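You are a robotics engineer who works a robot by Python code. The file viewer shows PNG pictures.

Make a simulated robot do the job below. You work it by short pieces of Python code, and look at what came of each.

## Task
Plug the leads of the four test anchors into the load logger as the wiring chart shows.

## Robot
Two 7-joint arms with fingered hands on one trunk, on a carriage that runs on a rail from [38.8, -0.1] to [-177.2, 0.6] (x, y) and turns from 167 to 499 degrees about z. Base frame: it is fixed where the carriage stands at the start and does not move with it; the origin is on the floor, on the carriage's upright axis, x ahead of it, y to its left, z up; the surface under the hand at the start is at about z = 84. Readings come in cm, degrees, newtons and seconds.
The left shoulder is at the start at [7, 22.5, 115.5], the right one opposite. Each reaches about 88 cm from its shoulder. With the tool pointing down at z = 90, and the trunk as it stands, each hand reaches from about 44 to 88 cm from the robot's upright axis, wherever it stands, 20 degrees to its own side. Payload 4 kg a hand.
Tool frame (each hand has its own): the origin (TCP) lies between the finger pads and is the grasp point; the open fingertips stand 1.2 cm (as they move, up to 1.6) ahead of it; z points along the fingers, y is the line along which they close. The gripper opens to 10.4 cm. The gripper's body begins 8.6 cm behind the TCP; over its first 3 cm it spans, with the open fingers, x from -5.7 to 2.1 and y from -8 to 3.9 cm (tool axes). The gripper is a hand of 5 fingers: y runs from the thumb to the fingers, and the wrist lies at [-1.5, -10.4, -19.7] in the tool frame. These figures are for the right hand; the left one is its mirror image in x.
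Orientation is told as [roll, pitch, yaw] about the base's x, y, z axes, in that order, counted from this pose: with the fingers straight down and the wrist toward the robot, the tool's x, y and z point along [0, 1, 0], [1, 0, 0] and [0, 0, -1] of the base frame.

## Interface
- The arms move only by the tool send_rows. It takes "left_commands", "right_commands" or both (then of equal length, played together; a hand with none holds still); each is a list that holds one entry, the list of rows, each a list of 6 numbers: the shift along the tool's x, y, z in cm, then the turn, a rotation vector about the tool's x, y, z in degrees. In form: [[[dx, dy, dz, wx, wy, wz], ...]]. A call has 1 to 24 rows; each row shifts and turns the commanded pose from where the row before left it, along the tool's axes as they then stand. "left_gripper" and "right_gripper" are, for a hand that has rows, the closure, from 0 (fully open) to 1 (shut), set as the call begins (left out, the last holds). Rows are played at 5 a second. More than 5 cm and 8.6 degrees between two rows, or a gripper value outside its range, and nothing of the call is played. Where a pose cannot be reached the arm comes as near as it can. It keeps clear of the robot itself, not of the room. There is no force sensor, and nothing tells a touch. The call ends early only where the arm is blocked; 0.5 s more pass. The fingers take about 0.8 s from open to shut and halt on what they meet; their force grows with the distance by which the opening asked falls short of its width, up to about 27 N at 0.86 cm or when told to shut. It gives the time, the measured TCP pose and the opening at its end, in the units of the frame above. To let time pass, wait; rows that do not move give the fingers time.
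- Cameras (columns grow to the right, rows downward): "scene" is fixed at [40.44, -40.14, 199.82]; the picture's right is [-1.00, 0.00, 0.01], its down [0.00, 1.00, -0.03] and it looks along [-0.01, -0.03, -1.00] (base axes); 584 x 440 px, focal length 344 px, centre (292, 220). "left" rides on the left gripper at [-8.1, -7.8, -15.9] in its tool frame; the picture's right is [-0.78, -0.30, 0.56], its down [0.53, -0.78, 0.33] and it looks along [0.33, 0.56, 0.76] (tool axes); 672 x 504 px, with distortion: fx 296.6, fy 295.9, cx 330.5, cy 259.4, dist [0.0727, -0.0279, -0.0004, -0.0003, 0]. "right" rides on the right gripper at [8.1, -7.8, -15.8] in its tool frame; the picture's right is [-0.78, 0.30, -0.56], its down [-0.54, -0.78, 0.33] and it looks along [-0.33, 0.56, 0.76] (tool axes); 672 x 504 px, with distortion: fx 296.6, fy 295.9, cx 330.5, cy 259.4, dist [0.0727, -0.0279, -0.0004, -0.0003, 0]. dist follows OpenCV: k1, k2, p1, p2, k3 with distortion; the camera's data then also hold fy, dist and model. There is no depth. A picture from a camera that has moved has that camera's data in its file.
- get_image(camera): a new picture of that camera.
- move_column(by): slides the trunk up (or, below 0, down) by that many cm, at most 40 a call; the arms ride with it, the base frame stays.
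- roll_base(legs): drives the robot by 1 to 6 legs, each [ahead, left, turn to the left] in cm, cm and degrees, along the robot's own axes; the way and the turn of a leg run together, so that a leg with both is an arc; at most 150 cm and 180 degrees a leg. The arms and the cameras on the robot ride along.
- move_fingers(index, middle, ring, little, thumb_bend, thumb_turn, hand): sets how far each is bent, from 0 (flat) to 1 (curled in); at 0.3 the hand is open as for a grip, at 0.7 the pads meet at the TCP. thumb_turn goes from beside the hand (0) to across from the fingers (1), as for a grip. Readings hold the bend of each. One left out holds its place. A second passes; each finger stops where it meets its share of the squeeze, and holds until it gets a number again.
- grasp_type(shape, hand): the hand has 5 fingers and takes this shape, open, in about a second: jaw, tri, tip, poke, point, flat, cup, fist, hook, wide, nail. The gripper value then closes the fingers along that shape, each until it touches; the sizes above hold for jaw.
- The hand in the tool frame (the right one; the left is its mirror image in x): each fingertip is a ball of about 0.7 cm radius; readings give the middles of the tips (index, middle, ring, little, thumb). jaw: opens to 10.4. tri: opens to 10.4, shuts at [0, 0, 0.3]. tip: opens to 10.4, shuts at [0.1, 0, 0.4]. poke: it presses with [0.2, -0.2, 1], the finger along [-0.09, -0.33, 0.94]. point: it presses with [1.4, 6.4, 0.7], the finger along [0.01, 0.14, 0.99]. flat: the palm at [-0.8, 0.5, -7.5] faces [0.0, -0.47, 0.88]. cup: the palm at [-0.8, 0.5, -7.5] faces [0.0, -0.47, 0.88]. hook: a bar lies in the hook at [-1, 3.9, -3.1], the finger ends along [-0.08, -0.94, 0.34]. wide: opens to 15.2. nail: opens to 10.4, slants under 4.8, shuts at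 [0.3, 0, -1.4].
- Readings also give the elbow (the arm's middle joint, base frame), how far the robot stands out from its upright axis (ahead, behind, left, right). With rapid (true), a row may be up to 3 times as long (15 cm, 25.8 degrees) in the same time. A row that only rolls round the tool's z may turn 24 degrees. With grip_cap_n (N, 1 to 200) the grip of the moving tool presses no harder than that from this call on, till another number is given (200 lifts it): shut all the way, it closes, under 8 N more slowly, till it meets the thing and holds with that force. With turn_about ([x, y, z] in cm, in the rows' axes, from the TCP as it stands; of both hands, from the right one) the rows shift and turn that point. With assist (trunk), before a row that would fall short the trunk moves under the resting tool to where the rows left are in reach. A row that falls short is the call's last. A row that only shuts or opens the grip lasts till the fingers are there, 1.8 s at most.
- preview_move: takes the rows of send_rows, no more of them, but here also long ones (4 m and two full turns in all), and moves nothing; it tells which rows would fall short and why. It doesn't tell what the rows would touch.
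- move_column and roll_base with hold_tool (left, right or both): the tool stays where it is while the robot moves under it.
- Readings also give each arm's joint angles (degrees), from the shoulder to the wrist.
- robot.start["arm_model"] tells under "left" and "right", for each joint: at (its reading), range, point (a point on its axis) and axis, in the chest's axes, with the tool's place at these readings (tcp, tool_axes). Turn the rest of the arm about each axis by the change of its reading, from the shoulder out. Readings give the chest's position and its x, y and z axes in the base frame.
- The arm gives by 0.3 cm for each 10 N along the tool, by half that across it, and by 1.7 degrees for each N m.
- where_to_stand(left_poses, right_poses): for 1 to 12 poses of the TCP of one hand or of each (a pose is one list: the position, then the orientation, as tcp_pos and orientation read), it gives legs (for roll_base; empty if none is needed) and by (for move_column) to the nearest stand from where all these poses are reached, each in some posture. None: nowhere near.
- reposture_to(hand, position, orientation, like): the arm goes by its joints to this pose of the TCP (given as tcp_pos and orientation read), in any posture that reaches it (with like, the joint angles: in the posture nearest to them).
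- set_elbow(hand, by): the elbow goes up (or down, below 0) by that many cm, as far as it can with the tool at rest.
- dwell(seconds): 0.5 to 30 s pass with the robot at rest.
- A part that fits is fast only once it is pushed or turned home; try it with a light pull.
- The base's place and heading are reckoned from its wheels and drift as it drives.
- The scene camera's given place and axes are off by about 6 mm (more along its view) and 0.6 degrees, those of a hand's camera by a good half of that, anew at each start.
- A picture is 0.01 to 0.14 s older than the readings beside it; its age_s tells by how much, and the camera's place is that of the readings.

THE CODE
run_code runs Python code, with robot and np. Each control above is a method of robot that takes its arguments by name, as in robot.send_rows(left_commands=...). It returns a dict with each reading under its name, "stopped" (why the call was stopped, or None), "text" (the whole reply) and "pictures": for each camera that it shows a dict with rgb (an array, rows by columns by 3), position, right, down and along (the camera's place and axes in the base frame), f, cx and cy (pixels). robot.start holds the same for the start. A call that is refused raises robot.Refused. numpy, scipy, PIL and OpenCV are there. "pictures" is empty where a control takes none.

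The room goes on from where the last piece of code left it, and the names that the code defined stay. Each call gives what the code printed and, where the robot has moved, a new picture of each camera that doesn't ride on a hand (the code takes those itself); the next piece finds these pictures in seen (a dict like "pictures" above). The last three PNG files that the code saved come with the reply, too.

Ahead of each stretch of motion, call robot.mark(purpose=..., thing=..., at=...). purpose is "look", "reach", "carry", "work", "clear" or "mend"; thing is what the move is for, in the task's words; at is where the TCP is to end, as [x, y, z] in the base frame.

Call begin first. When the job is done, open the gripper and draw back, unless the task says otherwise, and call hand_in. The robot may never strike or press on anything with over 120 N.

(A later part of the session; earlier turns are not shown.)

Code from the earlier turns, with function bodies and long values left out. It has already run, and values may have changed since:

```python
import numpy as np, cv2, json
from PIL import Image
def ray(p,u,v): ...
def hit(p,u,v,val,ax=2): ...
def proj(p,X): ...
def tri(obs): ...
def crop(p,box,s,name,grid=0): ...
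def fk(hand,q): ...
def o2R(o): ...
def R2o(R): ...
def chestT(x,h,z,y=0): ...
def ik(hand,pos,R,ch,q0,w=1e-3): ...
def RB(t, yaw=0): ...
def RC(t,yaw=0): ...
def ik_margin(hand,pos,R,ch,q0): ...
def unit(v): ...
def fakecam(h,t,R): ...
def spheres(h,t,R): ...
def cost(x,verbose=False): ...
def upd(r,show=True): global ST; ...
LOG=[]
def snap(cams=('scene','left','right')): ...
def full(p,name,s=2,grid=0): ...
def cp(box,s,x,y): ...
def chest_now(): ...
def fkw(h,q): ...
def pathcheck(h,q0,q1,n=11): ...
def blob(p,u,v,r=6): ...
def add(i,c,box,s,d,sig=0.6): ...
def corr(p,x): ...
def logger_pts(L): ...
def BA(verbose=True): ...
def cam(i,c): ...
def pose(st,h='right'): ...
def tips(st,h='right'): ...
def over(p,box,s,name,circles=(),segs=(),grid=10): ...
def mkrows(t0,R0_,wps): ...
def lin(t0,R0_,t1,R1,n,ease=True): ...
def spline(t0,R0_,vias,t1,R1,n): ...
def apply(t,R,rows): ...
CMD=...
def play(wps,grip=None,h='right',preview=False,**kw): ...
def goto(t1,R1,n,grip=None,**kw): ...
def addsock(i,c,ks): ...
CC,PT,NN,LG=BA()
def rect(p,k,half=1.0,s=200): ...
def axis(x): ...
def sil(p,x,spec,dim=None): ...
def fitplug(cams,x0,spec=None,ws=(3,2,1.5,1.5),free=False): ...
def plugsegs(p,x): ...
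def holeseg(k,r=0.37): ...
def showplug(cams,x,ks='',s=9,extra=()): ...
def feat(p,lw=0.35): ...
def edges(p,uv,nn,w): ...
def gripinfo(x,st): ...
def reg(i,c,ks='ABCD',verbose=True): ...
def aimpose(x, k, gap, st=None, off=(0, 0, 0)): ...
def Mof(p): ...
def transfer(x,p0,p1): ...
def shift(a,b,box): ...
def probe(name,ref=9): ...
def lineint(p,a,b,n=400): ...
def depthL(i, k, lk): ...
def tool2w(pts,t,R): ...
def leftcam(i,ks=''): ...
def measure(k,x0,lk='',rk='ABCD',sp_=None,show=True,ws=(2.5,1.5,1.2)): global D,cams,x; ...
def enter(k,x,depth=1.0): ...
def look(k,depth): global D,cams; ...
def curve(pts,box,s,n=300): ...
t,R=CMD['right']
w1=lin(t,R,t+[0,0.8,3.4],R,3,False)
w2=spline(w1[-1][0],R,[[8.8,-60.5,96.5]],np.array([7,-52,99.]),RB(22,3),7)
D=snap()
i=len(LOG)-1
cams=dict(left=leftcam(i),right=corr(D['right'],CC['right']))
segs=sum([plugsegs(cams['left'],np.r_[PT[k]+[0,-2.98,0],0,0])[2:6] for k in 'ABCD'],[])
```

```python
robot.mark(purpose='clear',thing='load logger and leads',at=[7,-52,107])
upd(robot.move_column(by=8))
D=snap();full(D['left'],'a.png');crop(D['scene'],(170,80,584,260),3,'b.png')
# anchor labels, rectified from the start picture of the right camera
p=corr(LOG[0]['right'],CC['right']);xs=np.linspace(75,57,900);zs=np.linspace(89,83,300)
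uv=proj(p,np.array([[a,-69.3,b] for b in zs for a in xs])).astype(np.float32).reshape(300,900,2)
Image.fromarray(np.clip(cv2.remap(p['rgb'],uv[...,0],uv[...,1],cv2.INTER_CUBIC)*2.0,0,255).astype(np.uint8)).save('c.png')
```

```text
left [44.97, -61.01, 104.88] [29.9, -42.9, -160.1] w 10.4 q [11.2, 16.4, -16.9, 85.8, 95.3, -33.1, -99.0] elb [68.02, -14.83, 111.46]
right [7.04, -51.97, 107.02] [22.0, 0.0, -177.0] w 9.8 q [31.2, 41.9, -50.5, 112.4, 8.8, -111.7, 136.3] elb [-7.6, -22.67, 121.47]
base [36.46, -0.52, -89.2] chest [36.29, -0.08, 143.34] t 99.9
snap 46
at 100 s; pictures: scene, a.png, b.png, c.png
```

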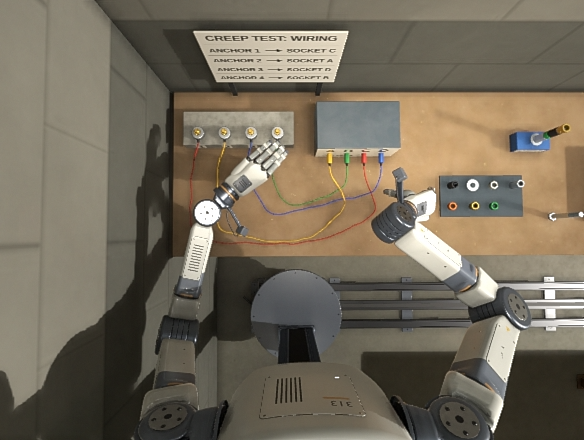

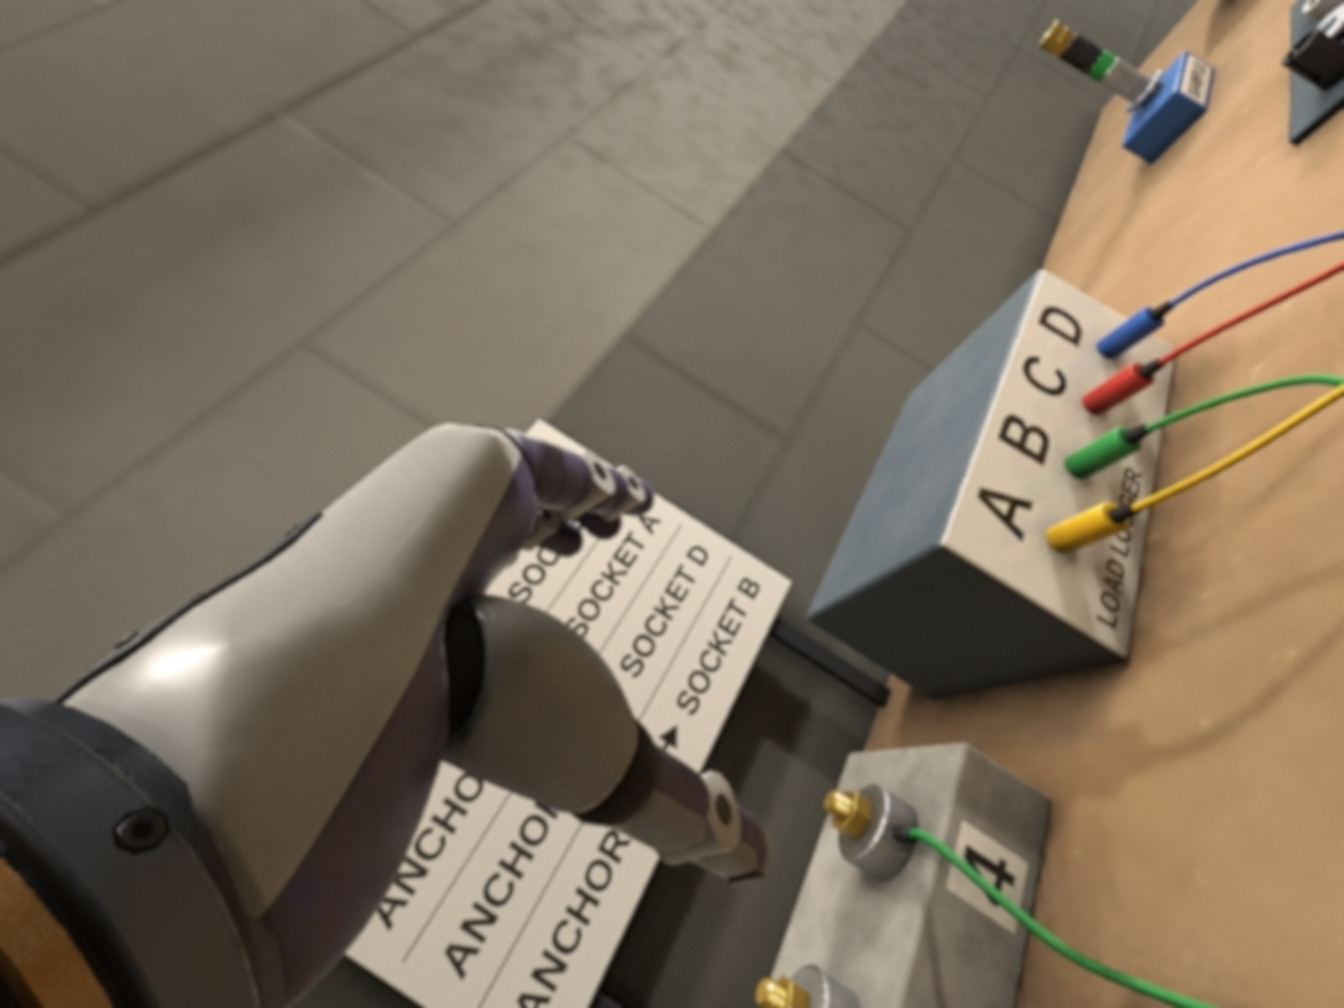

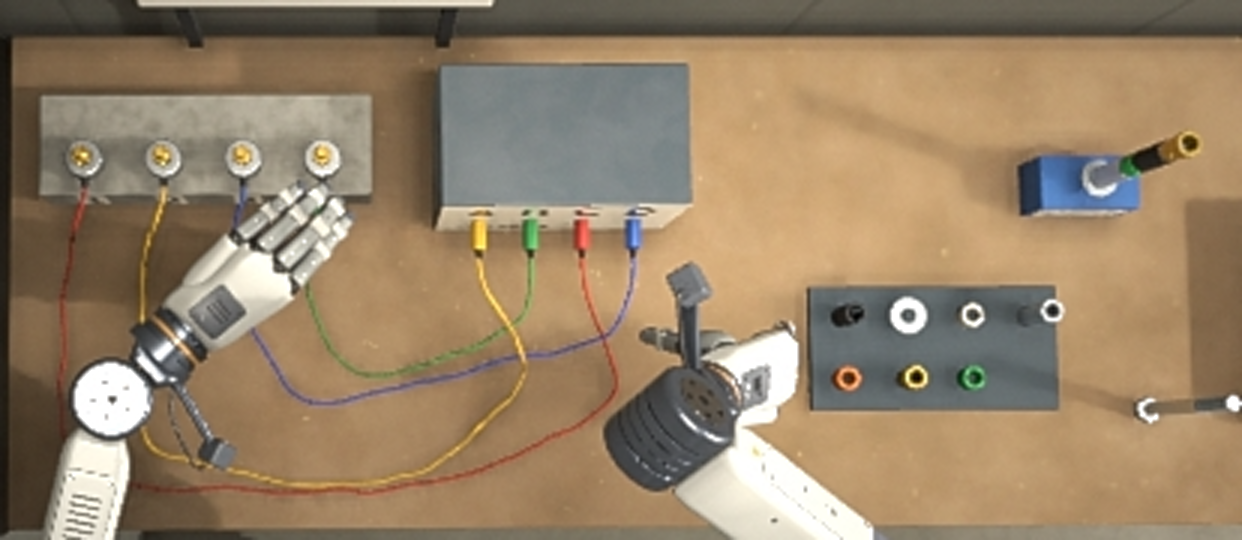

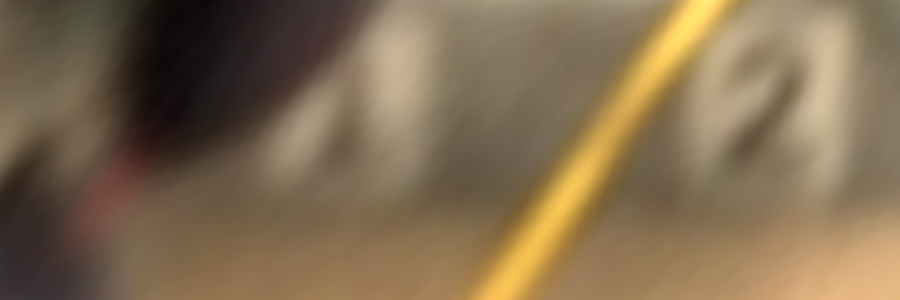

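Request:
hand_in()

```text
Handed in.
```

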